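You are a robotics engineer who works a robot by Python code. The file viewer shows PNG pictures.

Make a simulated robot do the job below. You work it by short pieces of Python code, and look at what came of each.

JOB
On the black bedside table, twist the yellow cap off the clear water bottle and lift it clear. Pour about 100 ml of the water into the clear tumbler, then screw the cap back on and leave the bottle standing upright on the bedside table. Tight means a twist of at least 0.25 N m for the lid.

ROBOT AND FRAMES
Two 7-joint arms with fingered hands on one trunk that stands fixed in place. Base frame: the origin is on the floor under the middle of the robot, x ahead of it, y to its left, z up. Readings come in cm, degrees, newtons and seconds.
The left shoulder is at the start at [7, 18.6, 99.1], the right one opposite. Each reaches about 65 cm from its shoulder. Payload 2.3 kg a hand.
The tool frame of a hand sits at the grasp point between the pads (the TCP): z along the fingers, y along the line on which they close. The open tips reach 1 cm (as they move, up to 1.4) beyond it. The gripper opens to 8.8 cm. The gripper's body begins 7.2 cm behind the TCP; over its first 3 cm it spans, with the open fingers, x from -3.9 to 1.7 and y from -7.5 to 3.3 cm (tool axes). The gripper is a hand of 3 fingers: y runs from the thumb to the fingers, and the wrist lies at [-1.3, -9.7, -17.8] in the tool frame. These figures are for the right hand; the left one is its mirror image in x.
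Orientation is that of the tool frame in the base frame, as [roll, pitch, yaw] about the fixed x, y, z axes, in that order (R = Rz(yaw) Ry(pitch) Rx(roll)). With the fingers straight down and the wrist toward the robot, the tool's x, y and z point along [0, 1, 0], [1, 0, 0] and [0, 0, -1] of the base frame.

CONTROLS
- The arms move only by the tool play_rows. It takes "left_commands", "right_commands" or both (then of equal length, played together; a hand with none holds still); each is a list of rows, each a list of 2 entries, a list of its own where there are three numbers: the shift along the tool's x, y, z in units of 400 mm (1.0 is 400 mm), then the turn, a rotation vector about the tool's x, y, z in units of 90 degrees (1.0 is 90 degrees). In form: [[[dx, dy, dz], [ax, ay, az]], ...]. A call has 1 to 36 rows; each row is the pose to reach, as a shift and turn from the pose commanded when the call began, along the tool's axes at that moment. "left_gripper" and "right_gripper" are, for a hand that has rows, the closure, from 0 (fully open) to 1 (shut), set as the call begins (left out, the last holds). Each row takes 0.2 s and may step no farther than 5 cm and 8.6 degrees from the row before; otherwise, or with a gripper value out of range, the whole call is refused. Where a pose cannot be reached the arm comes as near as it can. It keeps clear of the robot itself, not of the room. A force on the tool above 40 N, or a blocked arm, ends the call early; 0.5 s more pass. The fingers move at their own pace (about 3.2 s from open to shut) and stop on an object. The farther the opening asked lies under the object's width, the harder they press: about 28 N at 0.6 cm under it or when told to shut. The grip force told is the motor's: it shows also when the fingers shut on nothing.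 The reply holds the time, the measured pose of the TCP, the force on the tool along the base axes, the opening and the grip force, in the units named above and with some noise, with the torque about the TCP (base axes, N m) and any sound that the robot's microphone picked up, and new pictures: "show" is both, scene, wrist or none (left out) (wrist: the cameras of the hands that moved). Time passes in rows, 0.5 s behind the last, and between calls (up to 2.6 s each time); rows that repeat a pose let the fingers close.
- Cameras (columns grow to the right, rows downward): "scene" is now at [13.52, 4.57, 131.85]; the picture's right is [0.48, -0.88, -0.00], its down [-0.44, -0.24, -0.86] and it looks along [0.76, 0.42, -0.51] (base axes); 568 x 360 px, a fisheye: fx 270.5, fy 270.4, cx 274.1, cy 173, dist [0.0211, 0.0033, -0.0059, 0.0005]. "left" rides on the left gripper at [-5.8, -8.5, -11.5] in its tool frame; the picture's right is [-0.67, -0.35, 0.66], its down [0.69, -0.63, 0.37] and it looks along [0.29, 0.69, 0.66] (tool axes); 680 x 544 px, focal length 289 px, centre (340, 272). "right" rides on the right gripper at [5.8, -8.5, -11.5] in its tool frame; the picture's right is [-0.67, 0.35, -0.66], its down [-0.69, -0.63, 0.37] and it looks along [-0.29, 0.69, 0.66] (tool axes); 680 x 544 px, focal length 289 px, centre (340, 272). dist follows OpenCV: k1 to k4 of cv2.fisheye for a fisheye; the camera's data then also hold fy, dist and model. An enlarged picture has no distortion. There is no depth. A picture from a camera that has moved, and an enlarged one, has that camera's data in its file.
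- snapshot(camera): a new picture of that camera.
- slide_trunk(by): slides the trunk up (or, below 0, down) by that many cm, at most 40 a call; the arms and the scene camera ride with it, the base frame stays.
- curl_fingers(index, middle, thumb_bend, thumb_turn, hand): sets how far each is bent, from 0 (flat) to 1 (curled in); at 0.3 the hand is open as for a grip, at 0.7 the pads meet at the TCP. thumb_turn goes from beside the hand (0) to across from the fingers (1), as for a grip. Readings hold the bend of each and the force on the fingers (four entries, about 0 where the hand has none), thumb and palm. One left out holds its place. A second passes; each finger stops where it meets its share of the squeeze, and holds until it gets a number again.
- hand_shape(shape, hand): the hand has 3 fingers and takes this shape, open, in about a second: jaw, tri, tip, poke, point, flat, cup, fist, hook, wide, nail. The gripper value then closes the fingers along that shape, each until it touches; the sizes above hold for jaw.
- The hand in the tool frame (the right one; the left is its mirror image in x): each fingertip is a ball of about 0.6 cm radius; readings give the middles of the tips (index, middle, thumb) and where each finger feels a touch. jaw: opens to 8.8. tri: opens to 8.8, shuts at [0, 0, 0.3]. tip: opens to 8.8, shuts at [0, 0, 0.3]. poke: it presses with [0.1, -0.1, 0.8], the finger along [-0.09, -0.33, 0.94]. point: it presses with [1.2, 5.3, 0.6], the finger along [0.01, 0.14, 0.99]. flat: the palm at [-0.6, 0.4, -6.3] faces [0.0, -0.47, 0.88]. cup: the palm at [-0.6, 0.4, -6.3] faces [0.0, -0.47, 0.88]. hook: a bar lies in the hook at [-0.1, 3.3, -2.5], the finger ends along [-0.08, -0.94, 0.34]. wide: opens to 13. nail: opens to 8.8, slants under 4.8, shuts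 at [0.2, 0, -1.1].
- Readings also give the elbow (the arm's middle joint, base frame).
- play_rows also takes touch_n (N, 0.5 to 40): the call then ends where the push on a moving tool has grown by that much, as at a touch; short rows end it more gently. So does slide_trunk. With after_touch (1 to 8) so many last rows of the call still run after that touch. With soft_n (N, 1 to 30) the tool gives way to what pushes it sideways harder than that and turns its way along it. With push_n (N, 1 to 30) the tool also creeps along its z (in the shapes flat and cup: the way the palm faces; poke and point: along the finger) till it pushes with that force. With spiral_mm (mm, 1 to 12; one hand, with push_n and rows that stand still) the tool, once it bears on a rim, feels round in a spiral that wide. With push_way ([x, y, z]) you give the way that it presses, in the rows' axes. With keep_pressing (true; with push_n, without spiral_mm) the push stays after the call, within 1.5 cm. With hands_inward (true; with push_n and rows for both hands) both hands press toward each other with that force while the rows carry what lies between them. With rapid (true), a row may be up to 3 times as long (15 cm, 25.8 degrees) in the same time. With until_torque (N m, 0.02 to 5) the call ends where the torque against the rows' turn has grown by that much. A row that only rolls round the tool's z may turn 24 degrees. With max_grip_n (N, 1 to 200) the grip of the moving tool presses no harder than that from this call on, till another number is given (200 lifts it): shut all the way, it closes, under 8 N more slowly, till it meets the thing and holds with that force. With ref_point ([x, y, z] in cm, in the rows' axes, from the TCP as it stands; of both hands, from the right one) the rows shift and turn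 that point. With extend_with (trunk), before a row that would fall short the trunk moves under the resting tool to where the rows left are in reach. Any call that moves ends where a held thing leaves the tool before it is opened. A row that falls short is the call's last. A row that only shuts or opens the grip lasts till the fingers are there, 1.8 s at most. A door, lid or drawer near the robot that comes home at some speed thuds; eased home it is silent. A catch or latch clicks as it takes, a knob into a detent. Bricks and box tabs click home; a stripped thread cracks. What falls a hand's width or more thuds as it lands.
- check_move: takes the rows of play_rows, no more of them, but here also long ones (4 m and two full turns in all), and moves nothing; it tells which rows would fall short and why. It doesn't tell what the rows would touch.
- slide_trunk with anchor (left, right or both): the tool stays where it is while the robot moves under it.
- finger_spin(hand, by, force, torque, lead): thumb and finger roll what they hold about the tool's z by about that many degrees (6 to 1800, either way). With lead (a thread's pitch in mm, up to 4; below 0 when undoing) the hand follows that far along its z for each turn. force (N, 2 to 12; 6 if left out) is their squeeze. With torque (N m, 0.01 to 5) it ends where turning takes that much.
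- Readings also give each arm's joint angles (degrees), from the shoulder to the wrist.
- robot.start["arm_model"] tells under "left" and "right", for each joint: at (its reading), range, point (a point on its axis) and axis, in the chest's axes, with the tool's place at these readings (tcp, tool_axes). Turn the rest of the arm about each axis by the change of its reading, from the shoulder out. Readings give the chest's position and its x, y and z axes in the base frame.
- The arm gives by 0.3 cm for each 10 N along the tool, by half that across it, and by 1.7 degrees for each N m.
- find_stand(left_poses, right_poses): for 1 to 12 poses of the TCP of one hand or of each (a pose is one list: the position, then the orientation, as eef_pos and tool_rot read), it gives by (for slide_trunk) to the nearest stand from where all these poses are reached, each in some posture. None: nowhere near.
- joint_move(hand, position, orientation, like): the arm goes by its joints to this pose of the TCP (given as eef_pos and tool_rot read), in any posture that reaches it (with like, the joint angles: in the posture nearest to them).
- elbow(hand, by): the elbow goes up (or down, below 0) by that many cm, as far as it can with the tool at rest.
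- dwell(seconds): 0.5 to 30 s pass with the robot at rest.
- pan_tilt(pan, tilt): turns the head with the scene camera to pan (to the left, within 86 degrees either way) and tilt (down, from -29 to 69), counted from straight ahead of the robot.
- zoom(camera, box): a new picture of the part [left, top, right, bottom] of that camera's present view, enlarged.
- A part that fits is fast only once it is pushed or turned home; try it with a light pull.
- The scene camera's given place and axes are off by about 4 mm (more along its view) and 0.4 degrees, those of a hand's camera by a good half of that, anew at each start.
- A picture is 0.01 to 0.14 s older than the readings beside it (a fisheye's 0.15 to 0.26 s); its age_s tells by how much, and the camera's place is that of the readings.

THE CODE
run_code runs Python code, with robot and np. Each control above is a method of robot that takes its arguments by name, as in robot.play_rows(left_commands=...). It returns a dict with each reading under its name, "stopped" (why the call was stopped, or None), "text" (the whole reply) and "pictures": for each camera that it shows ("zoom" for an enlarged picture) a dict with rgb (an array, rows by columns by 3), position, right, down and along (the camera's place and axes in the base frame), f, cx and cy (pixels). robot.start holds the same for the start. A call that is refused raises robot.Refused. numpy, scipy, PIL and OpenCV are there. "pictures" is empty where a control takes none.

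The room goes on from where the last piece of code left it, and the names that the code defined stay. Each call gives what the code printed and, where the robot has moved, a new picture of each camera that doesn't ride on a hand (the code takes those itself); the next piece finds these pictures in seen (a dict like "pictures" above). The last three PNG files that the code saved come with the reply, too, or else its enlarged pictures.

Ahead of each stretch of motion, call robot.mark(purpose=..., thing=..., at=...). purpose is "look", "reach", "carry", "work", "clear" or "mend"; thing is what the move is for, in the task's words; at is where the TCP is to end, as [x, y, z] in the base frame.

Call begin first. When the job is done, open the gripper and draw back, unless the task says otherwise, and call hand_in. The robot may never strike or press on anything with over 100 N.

Request:
begin()

```text
The code runs in /workdir/runs/start0.
clock: 0.0
left_eef_pos: [39.57, 22.45, 111.98]
left_tool_rot: [-180.0, 0.2, 90.0]
left_wrist_force: [-0.9, -0.5, 1.0]
left_moment: [0.02, -0.01, -0.03]
left_opening: 8.74
left_gripper_force: 0.0
left_shape: jaw
left_bend: [0.3, 0.3, 0.3, 0.97]
left_finger forces: [0.0, 0.0, 0.0, 0.0, 0.0, 0.0]
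left_fingertips: [[-0.46, 4.92, 0.2], [0.88, 5.01, 0.24], [-0.03, -5.0, 0.15]]
left_joint angles: [170.1, 31.2, 38.8, 71.1, -47.9, -81.8, 20.1]
left_elbow: [12.14, 29.32, 118.68]
right_eef_pos: [44.01, -11.73, 114.48]
right_tool_rot: [-180.0, 0.1, 90.0]
right_wrist_force: [0.0, -0.1, 0.1]
right_moment: [0.0, -0.03, 0.0]
right_opening: 8.79
right_gripper_force: 0.0
right_shape: jaw
right_bend: [0.3, 0.3, 0.3, 0.97]
right_finger forces: [0.0, 0.0, 0.0, 0.1, 0.1, 0.0]
right_fingertips: [[0.5, 4.89, 0.17], [-0.9, 5.03, 0.29], [-0.1, -5.06, 0.11]]
right_joint angles: [159.3, -4.2, 11.0, 38.1, -7.1, -84.2, 10.2]
right_elbow: [17.07, -16.7, 119.45]
trunk travel left (down, up): [-54.9, 29.1]
chest position: [0.52, 0.12, 99.13]
chest axes: [[1.0, -0.0002, -0.0039], [0.0002, 1.0, -0.0013], [0.0039, 0.0013, 1.0]]
head pan, tilt: [28.8, 30.1]
at 0 s; pictures: scene
```

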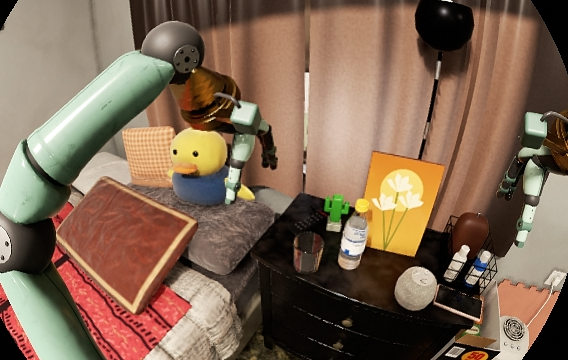

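```python
import json
from PIL import Image
s=robot.start
print({k:v for k,v in s.items() if k not in('pictures','text')})
p=s['pictures']['scene']; print({k:v for k,v in p.items() if k!='rgb'})
z=robot.zoom(camera='scene',box=[270,170,420,300])
print(z['text']); zp=z['pictures']['zoom']; print({k:v for k,v in zp.items() if k!='rgb'}, zp['rgb'].shape)
Image.fromarray(zp['rgb']).save('z0.png')
L=robot.snapshot(camera='left'); R=robot.snapshot(camera='right')
Image.fromarray(L['pictures']['left']['rgb']).save('l0.png');Image.fromarray(R['pictures']['right']['rgb']).save('r0.png')
```

```text
{'stopped': None, 'clock': 0.0, 'left_eef_pos': [39.57, 22.45, 111.98], 'left_tool_rot': [-180.0, 0.2, 90.0], 'left_wrist_force': [-0.9, -0.5, 1.0], 'left_moment': [0.02, -0.01, -0.03], 'left_opening': 8.74, 'left_gripper_force': 0.0, 'left_shape': 'jaw', 'left_bend': [0.3, 0.3, 0.3, 0.97], 'left_finger forces': [0.0, 0.0, 0.0, 0.0, 0.0, 0.0], 'left_fingertips': [[-0.46, 4.92, 0.2], [0.88, 5.01, 0.24], [-0.03, -5.0, 0.15]], 'left_joint angles': [170.1, 31.2, 38.8, 71.1, -47.9, -81.8, 20.1], 'left_elbow': [12.14, 29.32, 118.68], 'right_eef_pos': [44.01, -11.73, 114.48], 'right_tool_rot': [-180.0, 0.1, 90.0], 'right_wrist_force': [0.0, -0.1, 0.1], 'right_moment': [0.0, -0.03, 0.0], 'right_opening': 8.79, 'right_gripper_force': 0.0, 'right_shape': 'jaw', 'right_bend': [0.3, 0.3, 0.3, 0.97], 'right_finger forces': [0.0, 0.0, 0.0, 0.1, 0.1, 0.0], 'right_fingertips': [[0.5, 4.89, 0.17], [-0.9, 5.03, 0.29], [-0.1, -5.06, 0.11]], 'right_joint angles': [159.3, -4.2, 11.0, 38.1, -7.1, -84.2, 10.2], 'right_elbow': [17.07, -16.7, 119.45], 'trunk travel left (down, up)': [-54.9, 29.1], 'chest position': [0.52, 0.12, 99.13], 'chest axes': [[1.0, -0.0002, -0.0039], [0.0002, 1.0, -0.0013], [0.0039, 0.0013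, 1.0]], 'head pan, tilt': [28.8, 30.1], 'arm_model': {'left': {'at': [170.1, 31.2, 38.78, 71.11, -47.9, -81.78, 20.08], 'range': [[-66.0, 170.0], [-23.0, 147.0], [-147.0, 147.0], [2.0, 144.0], [-164.0, 164.0], [-115.0, 115.0], [-172.0, 172.0]], 'point': [[6.62, 13.09, 0.01], [6.62, 18.47, 0.02], [7.6, 22.01, 5.81], [11.8, 29.06, 19.76], [17.08, 28.29, 24.51], [28.93, 23.41, 30.99], [32.28, 23.42, 26.62]], 'axis': [[0.0, -1.0, -0.0013], [-0.9858, -0.0002, 0.1681], [-0.1438, -0.517, -0.8438], [0.5495, 0.6674, -0.5026], [-0.8252, 0.3397, -0.4512], [-0.2717, -0.9392, -0.2102], [-0.608, -0.0018, 0.7939]], 'slides': [False, False, False, False, False, False, False], 'tcp': [38.76, 22.18, 13.28], 'tool_axes': [[-0.001, 1.0, 0.0015], [1.0, 0.001, 0.0078], [0.0078, 0.0015, -1.0]]}, 'right': {'at': [159.29, -4.24, 11.03, 38.15, -7.13, -84.2, 10.2], 'range': [[-66.0, 170.0], [-23.0, 147.0], [-147.0, 147.0], [2.0, 144.0], [-164.0, 164.0], [-115.0, 115.0], [-172.0, 172.0]], 'point': [[6.62, -13.35, -0.02], [6.62, -18.72, -0.03], [9.01, -18.22, 6.39], [16.71, -16.62, 20.53], [21.22, -15.68, 25.98], [33.28, -13.16, 33.37], [36.62, -13.15, 29.0]], 'axis': [[0.0, -1.0, -0.0013], [0.9367, 0.0005, -0.3501], [0.3491, 0.0727, 0.9343], [-0.2047, 0.9788, 0.0003], [0.8394, 0.1753, 0.5145], [0.1406, -0.9844, 0.1061], [0.6071, 0.001, -0.7946]], 'slides': [False, False, False, False, False, False, False], 'tcp': [43.09, -11.87, 15.65], 'tool_axes': [[0.0002, 1.0, 0.0014], [1.0, -0.0002, 0.0067], [0.0067, 0.0014, -1.0]]}}}
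{'position': array([ 13.52,   4.57, 131.85]), 'right': array([ 4.815e-01, -8.765e-01, -7.000e-04]), 'down': array([-0.4432, -0.2427, -0.863 ]), 'along': array([ 0.7562,  0.4158, -0.5053]), 'f': 270.5, 'cx': 274.1, 'cy': 173.0, 'fy': 270.4, 'dist': array([ 0.0211,  0.0033, -0.0059,  0.0005]), 'model': 'fisheye', 'age_s': 0.199}
3.17 times; it has an f, cx and cy of its own
{'position': array([ 13.52,   4.57, 131.85]), 'right': array([ 4.815e-01, -8.765e-01, -7.000e-04]), 'down': array([-0.4432, -0.2427, -0.863 ]), 'along': array([ 0.7562,  0.4158, -0.5053]), 'f': 858.4, 'cx': 13.9, 'cy': 48.1, 'age_s': 0.199} (568, 568, 3)
at 0 s; pictures: z0.png, l0.png, r0.png
```

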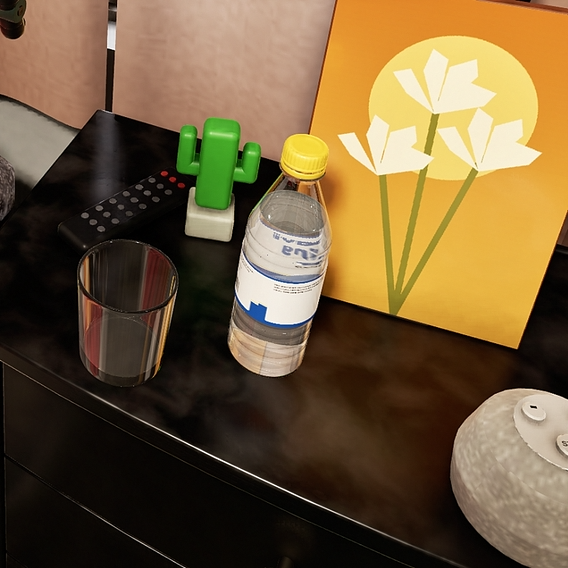

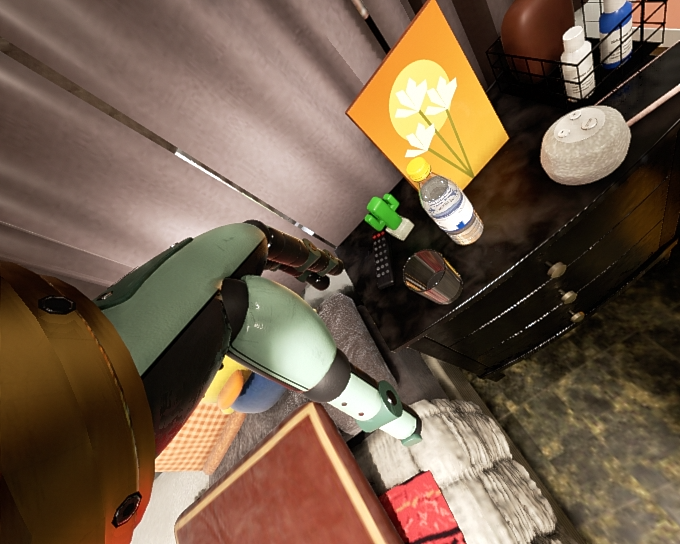

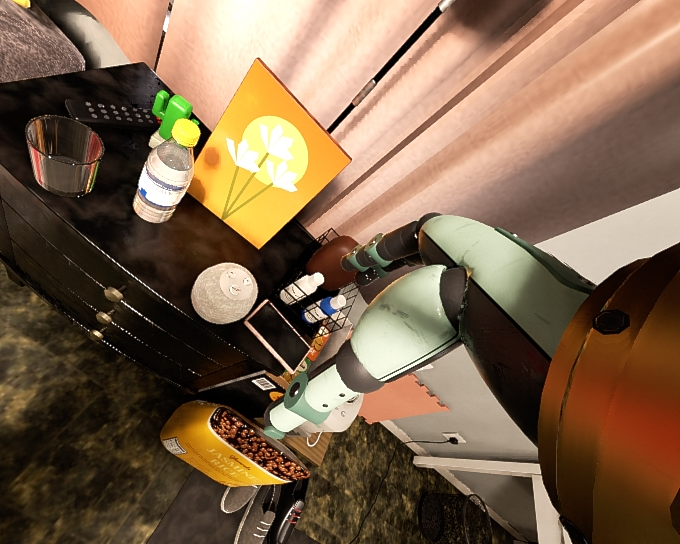

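```python
P={}
def Z(name,cam,box,save=True):
    z=robot.zoom(camera=cam,box=box)['pictures']['zoom']; P[name]=z
    if save: Image.fromarray(z['rgb']).save(name+'.png')
    print(name,z['rgb'].shape,{k:v for k,v in z.items() if k!='rgb'})
    return z
P['L0']=L['pictures']['left'];P['R0']=R['pictures']['right'];P['S0']=p;P['z0']=zp
Z('s1','scene',[285,190,375,280])
Z('l1','left',[360,150,520,310])
Z('r1','right',[15,70,215,270])
```

```text
s1 (568, 568, 3) {'position': array([ 13.52,   4.57, 131.85]), 'right': array([ 4.815e-01, -8.765e-01, -7.000e-04]), 'down': array([-0.4432, -0.2427, -0.863 ]), 'along': array([ 0.7562,  0.4158, -0.5053]), 'f': 1521.1, 'cx': -59.9, 'cy': -96.0, 'age_s': 0.199}
l1 (544, 680, 3) {'position': array([ 31.1 ,  16.68, 123.54]), 'right': array([-0.3478, -0.6714, -0.6545]), 'down': array([-0.6309,  0.6839, -0.3664]), 'along': array([ 0.6936,  0.2854, -0.6614]), 'f': 982.2, 'cx': 0.0, 'cy': 414.8, 'age_s': 0.029}
r1 (544, 680, 3) {'position': array([ 35.58,  -5.63, 125.86]), 'right': array([ 0.349 , -0.6686,  0.6567]), 'down': array([-0.6307, -0.6858, -0.3631]), 'along': array([ 0.6931, -0.2875, -0.661 ]), 'f': 785.8, 'cx': 924.8, 'cy': 549.4, 'age_s': 0.027}
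at 0 s; pictures: s1.png, l1.png, r1.png
```

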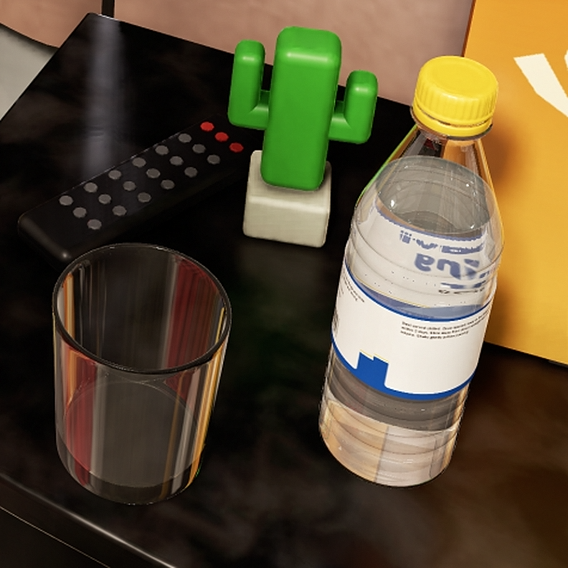

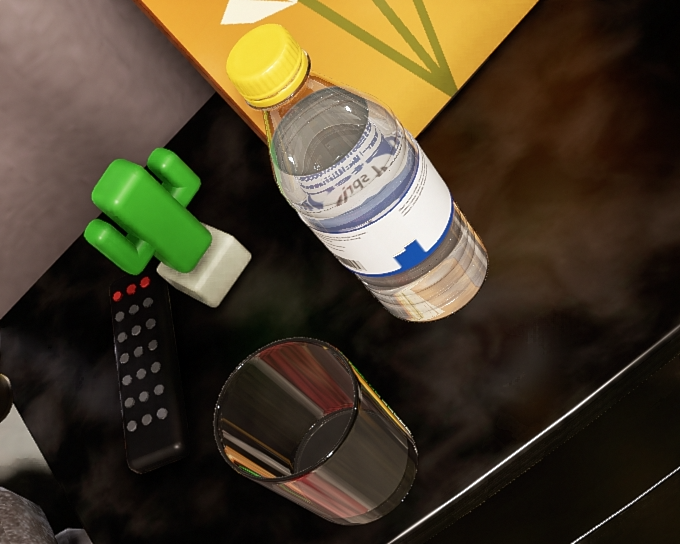

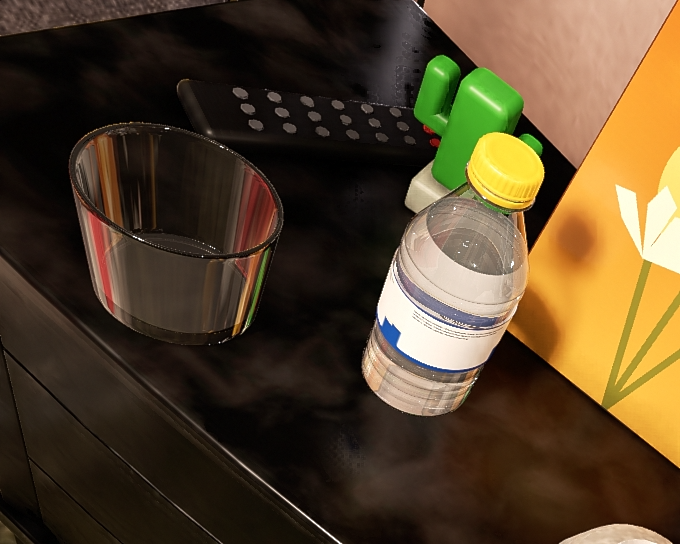

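```python
import cv2
from scipy.spatial.transform import Rotation as Ro
from scipy.optimize import least_squares
np.set_printoptions(precision=2,suppress=True,linewidth=150)
def ray(c,uv):
    if isinstance(c,str): c=P[c]
    if c.get('model')=='fisheye':
        K=np.array([[c['f'],0,c['cx']],[0,c['fy'],c['cy']],[0,0,1.]])
        x,y=cv2.fisheye.undistortPoints(np.array([[uv]],float),K,np.array(c['dist']))[0,0]
    else: x,y=(uv[0]-c['cx'])/c['f'],(uv[1]-c['cy'])/c['f']
    d=x*np.array(c['right'])+y*np.array(c['down'])+np.array(c['along']); return np.array(c['position']),d/np.linalg.norm(d)
def proj(c,X):
    if isinstance(c,str): c=P[c]
    X=np.atleast_2d(X)-c['position']; q=np.stack([X@c['right'],X@c['down'],X@c['along']],1)
    if c.get('model')=='fisheye':
        r=np.hypot(q[:,0],q[:,1]);t=np.arctan2(r,q[:,2]);k=c['dist'];td=t*(1+k[0]*t**2+k[1]*t**4+k[2]*t**6+k[3]*t**8)
        return np.stack([c['cx']+c['f']*td*q[:,0]/r,c['cy']+c['fy']*td*q[:,1]/r],1)
    return np.stack([c['cx']+c['f']*q[:,0]/q[:,2],c['cy']+c['f']*q[:,1]/q[:,2]],1)
def tri(obs):
    A=np.zeros((3,3));b=np.zeros(3)
    for c,uv in obs:
        o,d=ray(c,uv);M=np.eye(3)-np.outer(d,d);A+=M;b+=M@o
    X=np.linalg.solve(A,b)
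    return X,[round(float(np.linalg.norm(np.cross(X-ray(c,uv)[0],ray(c,uv)[1]))),2) for c,uv in obs]
def onz(c,uv,z):
    o,d=ray(c,uv);return o+d*(z-o[2])/d[2]
print('captop',tri([('s1',(458,77)),('l1',(261,54)),('r1',(509,157))]))
print('rim',tri([('s1',(141,308)),('l1',(286,410)),('r1',(176,190))]))
print('cactus top',tri([('s1',(308,35)),('l1',(116,183)),('r1',(492,82))]))
print('label corner',tri([('s1',(386,363)),('l1',(416,239)),('r1',(401,333))]))
print('remote btn',tri([('s1',(94,224)),('l1',(162,413)),('r1',(256,125))]))
print('remote btn2',tri([('s1',(66,200)),('l1',(132,426)),('r1',(240,93))]))
print('stem',tri([('z0',(393,314)),('l1',(454,93)),('r1',(606,408))]))
print('pic br',tri([('z0',(517,349)),('L0',(509,139)),('R0',(260,248))]))
print('pic tl',tri([('S0',(372,152)),('L0',(347,112)),('R0',(258,58))]))
print('pic tr',tri([('S0',(445,165)),('L0',(436,-2)),('R0',(352,160))]))
print('speaker',tri([('S0',(416,289)),('L0',(585,145)),('R0',(224,293))]))
```

```text
captop (array([67.5 , 10.29, 93.71]), [0.56, 0.63, 0.08])
rim (array([61.26, 20.81, 81.32]), [0.41, 0.53, 0.13])
cactus top (array([79.82, 19.23, 84.94]), [0.69, 0.83, 0.17])
label corner (array([64.63, 10.41, 79.97]), [0.44, 0.53, 0.13])
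remote btn (array([73.19, 27.86, 73.57]), [0.5, 0.53, 0.17])
remote btn2 (array([74.2 , 30.05, 73.57]), [0.52, 0.55, 0.18])
stem (array([76.99,  1.14, 72.09]), [0.58, 0.65, 0.1])
pic br (array([78.2 , -8.67, 71.95]), [0.56, 0.85, 0.33])
pic tl (array([ 79.93,  11.58, 101.67]), [0.46, 0.47, 0.06])
pic tr (array([ 81.  ,  -8.05, 102.16]), [0.9, 1.06, 0.17])
speaker (array([61.25, -9.28, 77.32]), [0.44, 0.5, 0.23])
at 0 s; pictures: none, as the robot has not moved
```

```python
Z('hl','scene',[130,10,330,210])
Z('hr','scene',[428,100,568,260])
Z('tb','scene',[240,150,520,360])
```

```text
hl (568, 568, 3) {'position': array([ 13.52,   4.57, 131.85]), 'right': array([ 0.48, -0.88, -0.  ]), 'down': array([-0.44, -0.24, -0.86]), 'along': array([ 0.76,  0.42, -0.51]), 'f': 621.6, 'cx': 419.3, 'cy': 473.7, 'age_s': 0.199}
hr (568, 568, 3) {'position': array([ 13.52,   4.57, 131.85]), 'right': array([ 0.48, -0.88, -0.  ]), 'down': array([-0.44, -0.24, -0.86]), 'along': array([ 0.76,  0.42, -0.51]), 'f': 438.4, 'cx': -278.1, 'cy': 261.5, 'age_s': 0.199}
tb (568, 568, 3) {'position': array([ 13.52,   4.57, 131.85]), 'right': array([ 0.48, -0.88, -0.  ]), 'down': array([-0.44, -0.24, -0.86]), 'along': array([ 0.76,  0.42, -0.51]), 'f': 317.8, 'cx': 47.3, 'cy': 104.4, 'age_s': 0.199}
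at 0 s; pictures: hl.png, hr.png, tb.png
```

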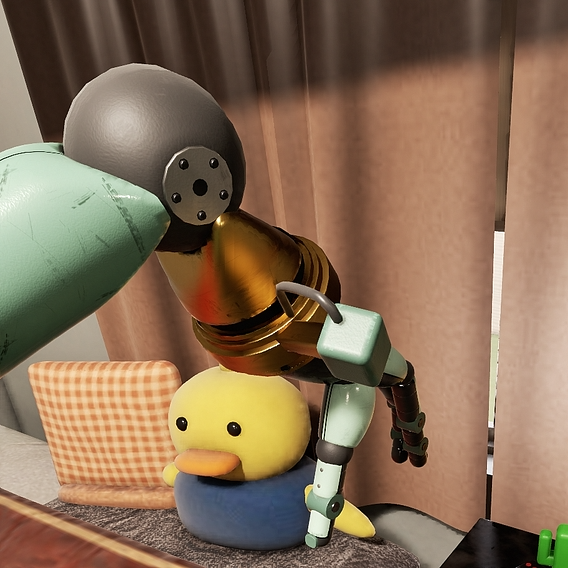

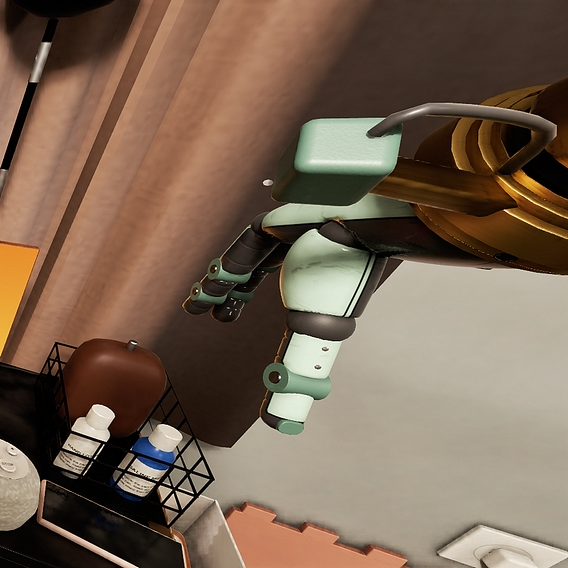

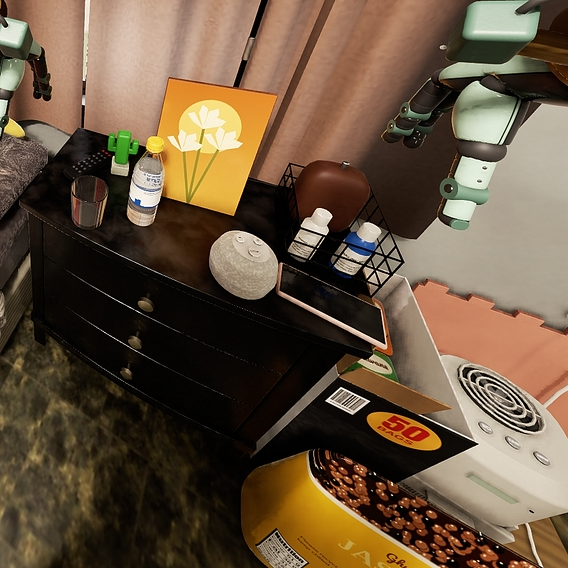

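```python
def T_of(r,h):
    return np.array(r[h+'_eef_pos'],float),Ro.from_euler('xyz',r[h+'_tool_rot'],degrees=True).as_matrix()
def draw(c,pts,name,col=(0,255,255),r=2,img=None,scale=1):
    if isinstance(c,str): c=P[c]
    im=np.ascontiguousarray(c['rgb']).copy() if img is None else img
    if scale!=1 and img is None: im=cv2.resize(im,None,fx=scale,fy=scale,interpolation=cv2.INTER_CUBIC)
    for u in proj(c,pts):
        if np.all(np.abs(u)<5000): cv2.circle(im,(int(round(u[0]*scale*16)),int(round(u[1]*scale*16))),int(r*16),col,-1,cv2.LINE_AA,4)
    if name: Image.fromarray(im).save(name+'.png')
    return im
pl,Rl=T_of(s,'left');pr,Rr=T_of(s,'right')
tl=pl+np.array(s['left_fingertips'])@Rl.T; tr=pr+np.array(s['right_fingertips'])@Rr.T
Z('hl2','scene',[205,120,295,210],False);Z('hr2','scene',[475,165,565,255],False)
a=draw('hl2',tl,None);b=draw('hr2',tr,None)
Image.fromarray(np.hstack([a,b])).save('tips.png')
Z('lt','left',[260,240,480,460],False);Z('rt','right',[220,230,440,450],False)
a=draw('lt',tl,None);b=draw('rt',tr,None)
Image.fromarray(np.hstack([a,b])).save('tips2.png')
```

```text
hl2 (568, 568, 3) {'position': array([ 13.52,   4.57, 131.85]), 'right': array([ 0.48, -0.88, -0.  ]), 'down': array([-0.44, -0.24, -0.86]), 'along': array([ 0.76,  0.42, -0.51]), 'f': 1654.5, 'cx': 437.1, 'cy': 335.2, 'age_s': 0.199}
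hr2 (568, 568, 3) {'position': array([ 13.52,   4.57, 131.85]), 'right': array([ 0.48, -0.88, -0.  ]), 'down': array([-0.44, -0.24, -0.86]), 'along': array([ 0.76,  0.42, -0.51]), 'f': 590.3, 'cx': -533.2, 'cy': 142.9, 'age_s': 0.199}
lt (544, 680, 3) {'position': array([ 31.1 ,  16.68, 123.54]), 'right': array([-0.35, -0.67, -0.65]), 'down': array([-0.63,  0.68, -0.37]), 'along': array([ 0.69,  0.29, -0.66]), 'f': 714.3, 'cx': 265.8, 'cy': 79.1, 'age_s': 0.029}
rt (544, 680, 3) {'position': array([ 35.58,  -5.63, 125.86]), 'right': array([ 0.35, -0.67,  0.66]), 'down': array([-0.63, -0.69, -0.36]), 'along': array([ 0.69, -0.29, -0.66]), 'f': 714.3, 'cx': 364.7, 'cy': 103.9, 'age_s': 0.027}
at 0 s; pictures: tips.png, tips2.png
```

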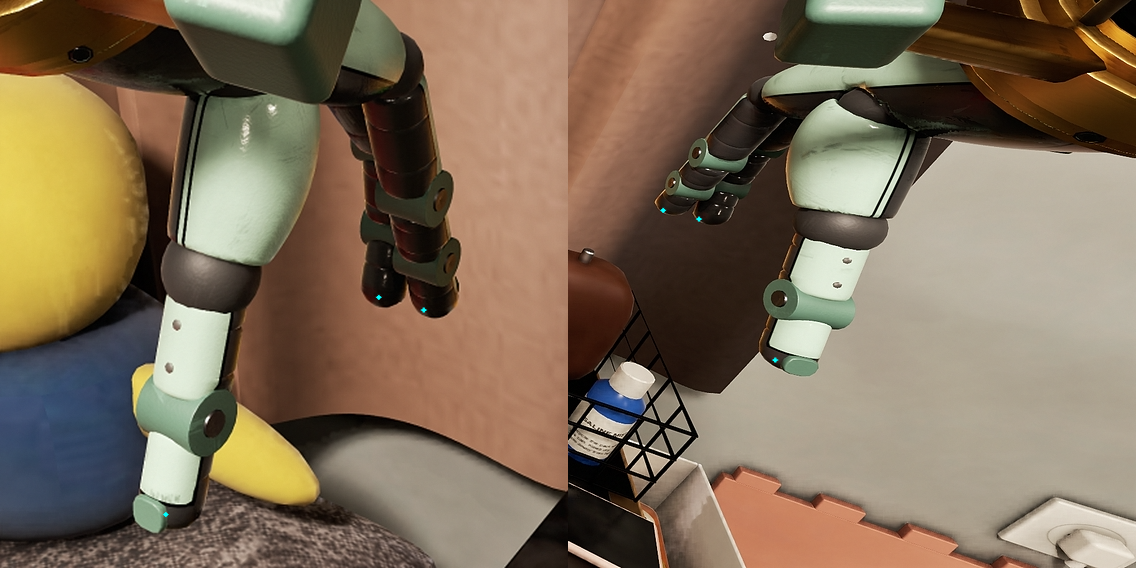

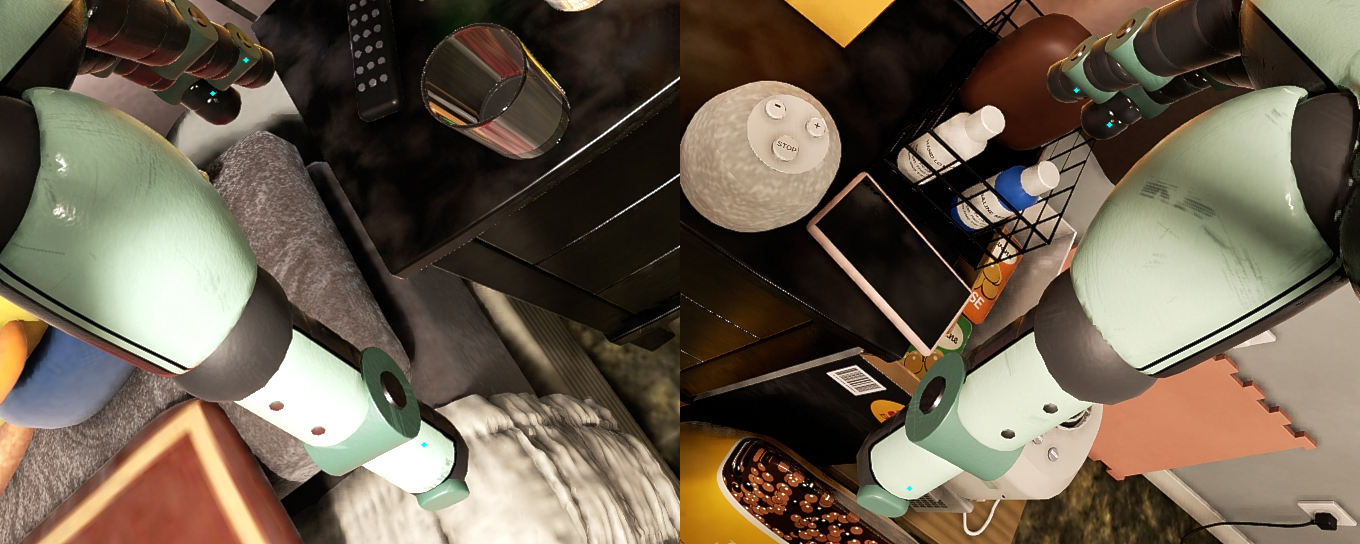

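```python
camof={'s1':'scene','z0':'scene','S0':'scene','hl2':'scene','hr2':'scene','hl':'scene','hr':'scene','tb':'scene','l1':'left','L0':'left','lt':'left','r1':'right','R0':'right','rt':'right'}
RAW=dict(P)
def corr(c,e):
    A=np.stack([c['right'],c['down'],c['along']],1); U,_,Vt=np.linalg.svd(A);A=U@Vt
    B=A@Ro.from_rotvec(np.radians(e[3:])).as_matrix()
    d=dict(c);d['position']=np.array(c['position'])+A@e[:3];d['right'],d['down'],d['along']=B.T;return d
world=[[('s1',(458,77)),('l1',(261,54)),('r1',(509,157))],
[('s1',(386,363)),('l1',(416,239)),('r1',(401,333))],
[('s1',(94,224)),('l1',(162,413)),('r1',(256,125))],
[('s1',(66,200)),('l1',(132,426)),('r1',(240,93))],
[('z0',(393,314)),('l1',(454,93)),('r1',(606,408))],
[('z0',(517,349)),('L0',(509,139)),('rt',(165,46))],
[('tb',(169,77)),('L0',(347,112)),('R0',(258,58))],
[('tb',(146,305)),('L0',(557,270)),('R0',(113,294))],
[('tb',(135,343)),('L0',(569,297)),('R0',(104,317))],
[('tb',(127,373)),('L0',(578,317)),('R0',(97,335))],
[('tb',(242,250)),('L0',(588,125)),('rt',(106,147))],
]
hand=[[('hl2',(177,325)),('hr2',(279,260)),('lt',(277,405)),('rt',(370,408))],
[('hl2',(169,368)),('hr2',(269,284)),('lt',(318,430)),('rt',(328,433))],
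[('hl2',(215,423)),('hr2',(212,299)),('lt',(393,389)),('rt',(251,394))],
[('hl2',(440,200)),('hr2',(129,153)),('lt',(200,15)),('rt',(448,25))],
[('hl2',(451,263)),('hr2',(104,183)),('lt',(243,37)),('rt',(403,48))]]
known=[([-0.48,4.9,0.19],[('hl2',(433,295)),('hr2',(104,202)),('lt',(254,65)),('rt',(389,78))]),
([0.89,5.02,0.27],[('hl2',(383,286)),('hr2',(144,209)),('lt',(220,103)),('rt',(422,117))]),
([0.03,-5.03,0.13],[('hl2',(173,501))])]
ci={'scene':0,'left':1,'right':2}
def hw(c,X):
    X=np.array(X,float)
    return pl+Rl@X if c in('hl2','lt') else pr+Rr@(X*[-1,1,1])
def res(x):
    E=x[:18].reshape(3,6);W=x[18:18+3*len(world)].reshape(-1,3);H=x[18+3*len(world):].reshape(-1,3)
    C={k:corr(RAW[k],E[ci[v]]) for k,v in camof.items()};r=[]
    def add(c,uv,X,sg):
        o,d=ray(C[c],uv);r.extend(np.cross(X-o,d)/sg)
    for X,ob in zip(W,world):
        for c,uv in ob: add(c,uv,X,0.2 if c in('L0','R0','tb') else 0.07)
    for X,ob in zip(H,hand):
        for c,uv in ob: add(c,uv,hw(c,X),0.05)
    for X,ob in known:
        for c,uv in ob: add(c,uv,hw(c,X),0.1)
    r.extend(E[0]/[.4,.4,.6,.4,.4,.4]);r.extend(E[1]/[.22,.22,.33,.22,.22,.22]);r.extend(E[2]/[.22,.22,.33,.22,.22,.22])
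    return np.array(r)
x0=np.r_[np.zeros(18),np.concatenate([tri(o)[0] for o in world]),np.concatenate([Rl.T@(tri([o[0],o[2]])[0]-pl) for o in hand])]
sol=least_squares(res,x0);E=sol.x[:18].reshape(3,6)
print(E,sol.cost,len(sol.fun));print(sol.x[18:].reshape(-1,3))
cov=np.linalg.inv(sol.jac.T@sol.jac);print(np.sqrt(np.diag(cov))[:24])
for k,v in camof.items(): P[k]=corr(RAW[k],E[ci[v]])
```

```text
[[-0.18  0.1   0.34 -0.38 -0.04  0.18]
 [-0.16 -0.18 -0.1   0.05 -0.13 -0.22]
 [ 0.24  0.3  -0.11  0.08 -0.24  0.11]] 45.643171274304486 204
[[ 67.84  10.38  93.31]
 [ 64.92  10.51  79.42]
 [ 73.54  28.15  72.96]
 [ 74.56  30.37  72.96]
 [ 77.51   1.15  71.33]
 [ 78.51  -8.73  71.39]
 [ 80.23  11.59 101.57]
 [ 55.4    4.28  60.58]
 [ 55.51   4.23  43.59]
 [ 55.36   4.07  26.88]
 [ 61.75  -9.94  79.92]
 [ -0.18  -4.51  -3.71]
 [ -0.11  -4.78  -2.88]
 [ -0.83  -4.49  -1.64]
 [ -1.36   3.76  -3.05]
 [ -1.05   4.84  -0.86]]
[0.1  0.11 0.09 0.15 0.14 0.08 0.06 0.06 0.16 0.15 0.14 0.12 0.07 0.06 0.16 0.15 0.15 0.11 0.39 0.09 0.33 0.39 0.1  0.47]
at 0 s; pictures: none, as the robot has not moved
```

```python
def ZC(name,cam,box,save=True):
    z=robot.zoom(camera=cam,box=box)['pictures']['zoom'];RAW[name]=z;P[name]=corr(z,E[ci[cam]])
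    if save: Image.fromarray(z['rgb']).save(name+'.png')
    return P[name]
def big(name,box,sc=3,out=None,gamma=1.0,img=None):
    im=P[name]['rgb'] if img is None else img
    x0,y0,x1,y1=box;c=cv2.resize(np.ascontiguousarray(im[y0:y1,x0:x1]),None,fx=sc,fy=sc,interpolation=cv2.INTER_CUBIC)
    c=(255*(c/255.)**gamma).astype(np.uint8)
    st=20 if sc>=3 else 50
    for x in range((x0//st+1)*st,x1,st): cv2.line(c,(int((x-x0+.5)*sc),0),(int((x-x0+.5)*sc),8),(0,255,255));cv2.putText(c,str(x),(int((x-x0)*sc)-12,22),0,.4,(0,255,255))
    for y in range((y0//st+1)*st,y1,st): cv2.line(c,(0,int((y-y0+.5)*sc)),(8,int((y-y0+.5)*sc)),(0,255,255));cv2.putText(c,str(y),(10,int((y-y0)*sc)+4),0,.4,(0,255,255))
    if out: Image.fromarray(c).save(out+'.png')
    return c
def circ(c,r,n=90,ax=None):
    t=np.linspace(0,2*np.pi,n,endpoint=False);u,v=np.array([1.,0,0]),np.array([0,1.,0])
    if ax is not None:
        ax=np.array(ax)/np.linalg.norm(ax);u=np.cross(ax,[0.3,1,0.1]);u/=np.linalg.norm(u);v=np.cross(ax,u)
    return np.array(c)+r*(np.outer(np.cos(t),u)+np.outer(np.sin(t),v))
def fitcirc(obs,x0):
    def f(x): return [np.hypot(*(onz(c,uv,x[2])[:2]-x[:2]))-x[3] for c,l in obs for uv in l]
    so=least_squares(f,x0);return so.x,np.std(so.fun)
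rim=[('s1',[(52,302),(127,243),(231,315),(150,375),(80,355),(190,260),(75,263),(205,358)]),('l1',[(214,425),(300,337),(359,392),(272,482),(235,468),(343,355),(240,364),(335,450)]),('r1',[(69,160),(135,122),(284,220),(222,258),(130,236),(230,150)])]
print(fitcirc(rim,[61,21,81,4]))
bot=[('s1',[(58,448),(80,485),(130,504),(175,494),(198,468)]),('l1',[(418,462),(405,500),(360,524),(335,521)]),('r1',[(100,300),(140,333),(195,346),(235,336)])]
print(fitcirc(bot,[61,21,71,3.5]))
bb=[('s1',[(320,428),(350,473),(390,486),(430,479),(450,458)]),('l1',[(488,262),(470,301),(420,321),(392,313)]),('r1',[(362,372),(385,403),(425,416),(455,408)])]
print(fitcirc(bb,[67,10,71,3]))
ws=[('s1',[(372,190),(395,163),(435,155),(480,175),(497,210)]),('l1',[(273,143),(292,105),(330,87),(365,101)]),('r1',[(425,225),(440,203),(465,196),(510,218),(522,245)])]
print('water',fitcirc(ws,[67,10,87,3]))
a=big('s1',(300,40,520,500),2);b=big('r1',(345,110,565,430),2);c=big('l1',(215,10,505,330),2)
o=np.zeros((920,1460,3),np.uint8);o[:,:440]=a;o[:640,440:880]=b;o[:640,880:]=c
Image.fromarray(o).save('b.png')
```

```text
(array([62.01, 21.15, 80.37,  4.04]), np.float64(0.0595549689338031))
(array([61.82, 21.07, 71.29,  3.43]), np.float64(0.027651982009157104))
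(array([68.14, 10.36, 71.6 ,  3.1 ]), np.float64(0.04186753224914124))
water (array([68.15, 10.37, 86.92,  2.51]), np.float64(0.12511820581202318))
at 0 s; pictures: b.png
```

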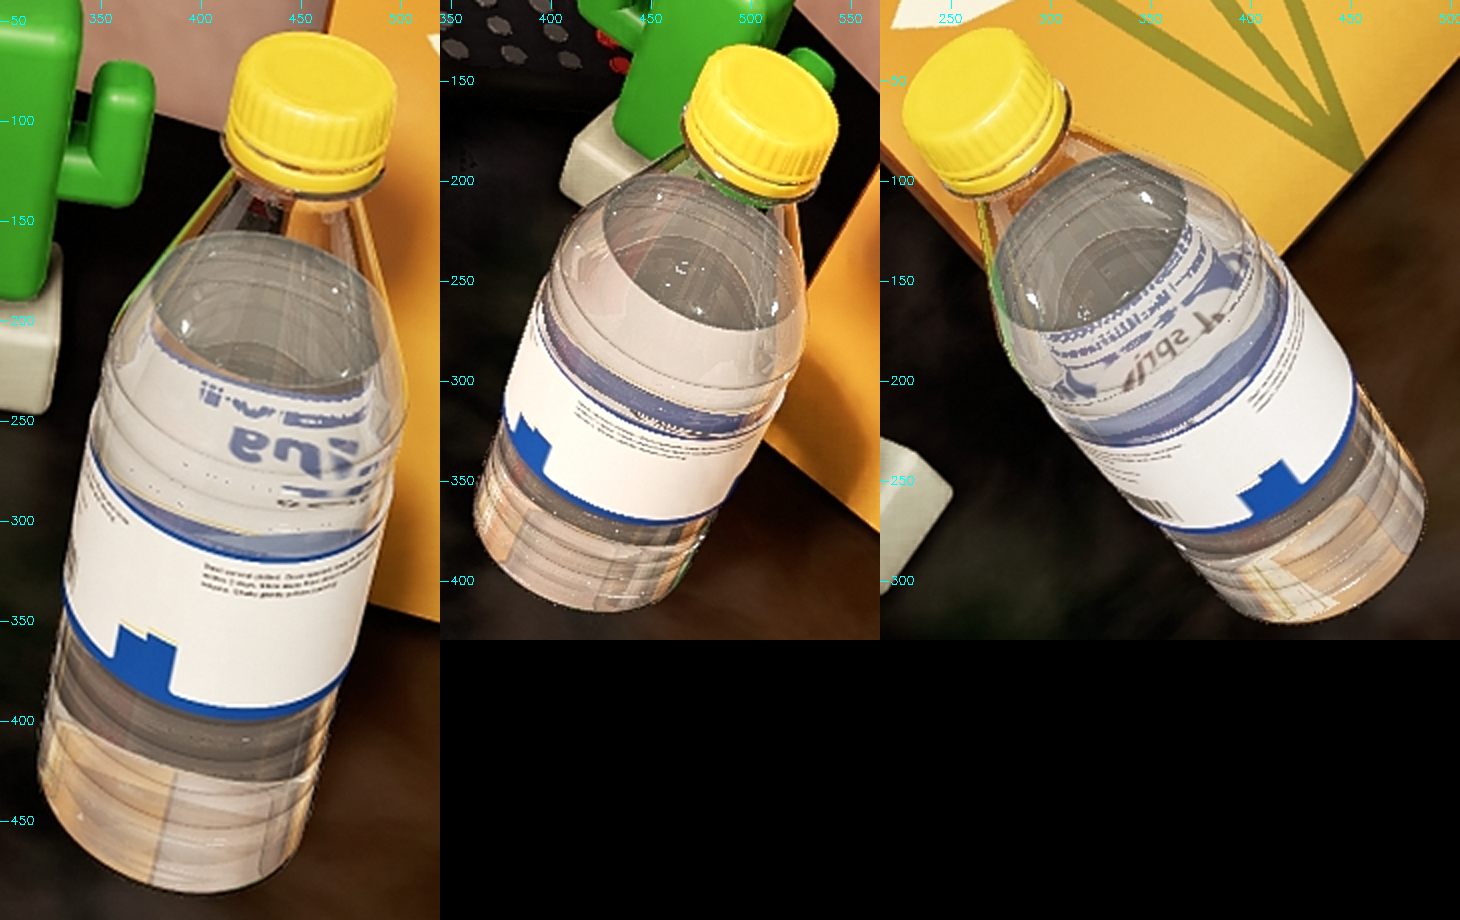

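```python
fa=lambda l:[(300+x/2-.25,40+y/2-.25) for x,y in l]
fb=lambda l:[(345+(x-440)/2-.25,110+y/2-.25) for x,y in l]
fc=lambda l:[(215+(x-880)/2-.25,10+y/2-.25) for x,y in l]
lb=[('s1',fa([(63,600),(90,660),(150,704),(230,720),(300,708),(345,675)])),('r1',fb([(503,420),(530,475),(590,512),(660,527),(715,513)])),('l1',fc([(1150,520),(1210,535),(1280,510),(1335,455),(1358,390)]))]
print('label bottom',fitcirc(lb,[68,10,78,3.2]))
lt_=[('s1',fa([(88,452),(130,512),(200,548),(280,563),(340,553),(380,528)])),('r1',fb([(540,315),(570,375),(630,420),(700,440),(760,430)])),('l1',fc([(1070,432),(1130,447),(1200,422),(1265,360),(1290,290)]))]
print('label top',fitcirc(lt_,[68,10,82,3.2]))
ring=[('s1',fa([(226,135),(250,175),(310,195),(360,190),(385,165)])),('r1',fb([(685,120),(705,165),(760,196),(795,197),(818,180)])),('l1',fc([(940,185),(985,193),(1040,160),(1066,115),(1060,85)]))]
print('ring bottom',fitcirc(ring,[68,10,91,1.5]))
ct=[('s1',fa([(238,60),(265,37),(305,31),(360,45),(392,80)])),('r1',fb([(705,62),(745,44),(800,62),(832,100)])),('l1',fc([(903,105),(925,62),(965,35),(1005,29)]))]
print('cap top',fitcirc(ct,[68,10,93,1.5]))
ws=[('s1',fa([(148,300),(175,250),(250,230),(330,255),(378,310),(300,394),(200,360)])),('r1',fb([(604,235),(630,190),(680,178),(790,270),(780,315),(730,331),(660,308)])),('l1',fc([(995,280),(1040,200),(1120,153),(1170,170),(1188,220),(1130,305),(1050,331)]))]
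print('water',fitcirc(ws,[67,10,87,3]))
sil=[('s1',fa([(232,172),(190,218),(150,272),(122,320),(105,370),(92,440),(75,530),(52,650),(38,745),(364,205),(384,270),(400,340),(409,400),(402,460),(383,525),(360,630),(322,760)])),
('r1',fb([(680,155),(630,175),(585,208),(560,250),(540,305),(508,390),(478,480),(792,205),(803,260),(809,320),(800,380),(775,425),(735,495),(675,580)])),
('l1',fc([(974,200),(982,270),(995,340),(1025,390),(1065,430),(1140,510),(1225,595),(1070,128),(1140,148),(1210,185),(1255,225),(1290,285),(1350,370),(1418,470)]))]
B0=np.array([68.0,10.37,71.3])
for z in np.arange(72,91.5,1): print(z,[round(min(np.hypot(*(onz(c,uv,z)[:2]-B0[:2])) for uv in l),2) for c,l in sil])
for c,l in [('tb',[(22,203),(100,247),(200,296),(300,333),(385,356),(80,129)])]:
    for uv in l: print(onz(c,uv,71.3))
```

```text
label bottom (array([68.26, 10.39, 77.51,  3.3 ]), np.float64(0.07576553390550105))
label top (array([68.49, 10.39, 82.3 ,  3.35]), np.float64(0.04399841525946739))
ring bottom (array([68.3 , 10.42, 91.2 ,  1.63]), np.float64(0.050670813636621174))
cap top (array([68.25, 10.44, 93.09,  1.54]), np.float64(0.04020935718310521))
water (array([68.03, 10.39, 86.9 ,  2.47]), np.float64(0.10219735113494552))
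72.0 [np.float64(3.11), np.float64(3.11), np.float64(3.1)]
73.0 [np.float64(3.25), np.float64(3.13), np.float64(3.18)]
74.0 [np.float64(3.25), np.float64(3.25), np.float64(3.41)]
75.0 [np.float64(3.19), np.float64(3.5), np.float64(3.59)]
76.0 [np.float64(3.26), np.float64(3.42), np.float64(3.26)]
77.0 [np.float64(3.59), np.float64(3.19), np.float64(3.11)]
78.0 [np.float64(3.41), np.float64(3.14), np.float64(3.15)]
79.0 [np.float64(3.16), np.float64(3.26), np.float64(3.39)]
80.0 [np.float64(3.24), np.float64(3.54), np.float64(3.34)]
81.0 [np.float64(3.36), np.float64(3.2), np.float64(3.09)]
82.0 [np.float64(3.13), np.float64(3.06), np.float64(3.09)]
83.0 [np.float64(3.28), np.float64(3.14), np.float64(3.33)]
84.0 [np.float64(3.13), np.float64(3.09), np.float64(3.17)]
85.0 [np.float64(3.08), np.float64(3.04), np.float64(3.07)]
86.0 [np.float64(2.97), np.float64(2.87), np.float64(2.86)]
87.0 [np.float64(2.57), np.float64(2.57), np.float64(2.6)]
88.0 [np.float64(2.27), np.float64(2.19), np.float64(2.14)]
89.0 [np.float64(1.95), np.float64(1.59), np.float64(1.84)]
90.0 [np.float64(1.37), np.float64(1.3), np.float64(1.19)]
91.0 [np.float64(1.55), np.float64(1.58), np.float64(1.38)]
[58.25 36.58 71.3 ]
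[56.04 15.62 71.3 ]
[55.33 -4.1  71.3 ]
[ 56.87 -19.5   71.3 ]
[ 59.42 -30.93  71.3 ]
[93.72 36.74 71.3 ]
at 0 s; pictures: none, as the robot has not moved
```

```python
AM=s['arm_model']
def rotm(ax,a):
    x,y,z=ax;K=np.array([[0,-z,y],[z,0,-x],[-y,x,0]]);return np.eye(3)+np.sin(a)*K+(1-np.cos(a))*K@K
CH=np.array(s['chest axes']).T
for h in AM:
    AM[h]['ax']=[np.array(a)/np.linalg.norm(a) for a in AM[h]['axis']];AM[h]['pt']=np.array(AM[h]['point'])
def fk(h,q,cz=99.13):
    m=AM[h];Rm=CH.copy();t=np.array([0.52*cz/99.13,0.12,cz]);pts=[];axs=[]
    for i in range(7):
        p_=m['pt'][i];pts.append(Rm@p_+t);axs.append(Rm@m['ax'][i])
        Ri=rotm(m['ax'][i],np.radians(q[i]-m['at'][i]));t=t+Rm@(p_-Ri@p_);Rm=Rm@Ri
    return Rm@m['tcp']+t,Rm@np.array(m['tool_axes']).T,np.array(pts),np.array(axs)
def ik(h,p,Rt,q0,cz,it=60,ns=0.0):
    q=np.array(q0,float);rg=np.array(AM[h]['range']);mid=rg.mean(1);hw_=(rg[:,1]-rg[:,0])/2
    for k in range(it):
        pp,RR,pts,axs=fk(h,q,cz);e=np.r_[p-pp,20*Ro.from_matrix(Rt@RR.T).as_rotvec()]
        if np.linalg.norm(e)<0.02 and (k>3 or ns==0): break
        J=np.vstack([np.cross(axs,pp-pts).T,20*axs.T]);Jp=J.T@np.linalg.inv(J@J.T+0.5*np.eye(6))
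        dq=np.degrees(Jp@e)
        if k<3 and ns: dq+=(np.eye(7)-Jp@J)@(-ns*((q-mid)/hw_)**5)
        dq*=min(1,15/max(np.abs(dq).max(),1e-9));q=np.clip(q+dq,rg[:,0],rg[:,1])
    return q,np.linalg.norm(e)
def Rside(head,tilt=0):
    a=np.radians(head);z=np.array([np.cos(a),np.sin(a),0]);x=np.array([0,0,-1.]);return np.stack([x,np.cross(z,x),z],1)@rotm([0,0,1],np.radians(tilt))
def Rdown(yaw): return Ro.from_euler('xyz',[180,0,90+yaw],degrees=True).as_matrix()
def interp(p0,R0,p1,R1,n):
    rv=Ro.from_matrix(R0.T@R1).as_rotvec()
    return [(p0+(np.array(p1)-p0)*t,R0@Ro.from_rotvec(rv*t).as_matrix()) for t in np.linspace(0,1,n+1)[1:]]
def follow(h,q,path,cz,ns=5):
    out=[];em=0
    for p_,R_ in path: q,e=ik(h,p_,R_,q,cz,ns=ns);em=max(em,e);out.append(q)
    return q,em,np.array(out)
print(-Rside(0,80)[:,0])
cz=86
way=[('pre',[58,14,90],Rside(-27)),('grasp',[68.6,10.2,83],Rside(-27)),('lift',[62,6,87],Rside(-30)),('out',[48,2,86],Rside(-45)),('stat',[40,-2,78],Rside(-65)),('prepour',[50,25,88],Rside(-10,20)),('pour',[60,32,82],Rside(10,85))]
q=np.array(s['left_joint angles']);p0,R0=pl-[0,0,99.13-cz],Rl
for n,p1,R1 in way:
    q,em,_=follow('left',q,interp(p0,R0,p1,R1,20),cz);print(n,q,round(em,2),fk('left',q,cz)[2][[3,5]].ravel());p0,R0=np.array(p1,float),R1
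print('bed things')
print(tri([('S0',(104,177)),('L0',(313,404))]))
print(tri([('hl',(300,441)),('L0',(243,370))]))
```

```text
[-0.   -0.98  0.17]
pre [  94.29   39.62   91.28  103.52 -164.    -73.64  172.  ] 5.29 [26.12 31.4  87.45 37.4  13.44 88.77]
grasp [  86.61   12.12   84.35   51.17 -164.    -47.14  172.  ] 8.18 [29.87 21.14 84.39 47.59  9.69 81.86]
lift [  91.39   20.21   87.55   82.86 -164.    -68.38  172.  ] 8.11 [29.34 24.32 86.41 41.1   6.64 85.81]
out [  85.71   34.06   91.43  129.8  -164.    -86.56  172.  ] 9.92 [27.27 29.49 84.52 27.48  8.24 84.94]
stat [  60.49   42.3    89.46  144.   -164.    -78.93  172.  ] 20.91 [23.15 32.28 76.85 21.31 11.13 77.73]
prepour [ 119.1    58.78   50.2   133.13 -164.    -95.66  172.  ] 20.94 [19.48 37.23 91.19 28.74 19.55 83.9 ]
pour [ 104.79   13.25   -8.78   73.09 -164.    -93.07  172.  ] 15.83 [29.11 24.17 89.44 41.24 28.99 72.67]
bed things
(array([ 20.79,   9.43, 131.  ]), [5.56, 5.56])
(array([ 42.31,  30.16, 112.67]), [0.66, 0.66])
at 0 s; pictures: none, as the robot has not moved
```

```python
ZC('bs','scene',[130,170,320,360]);ZC('bl','left',[280,270,560,544]);ZC('br','right',[0,0,160,160])
```

```text
at 0 s; pictures: bs.png, bl.png, br.png
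```

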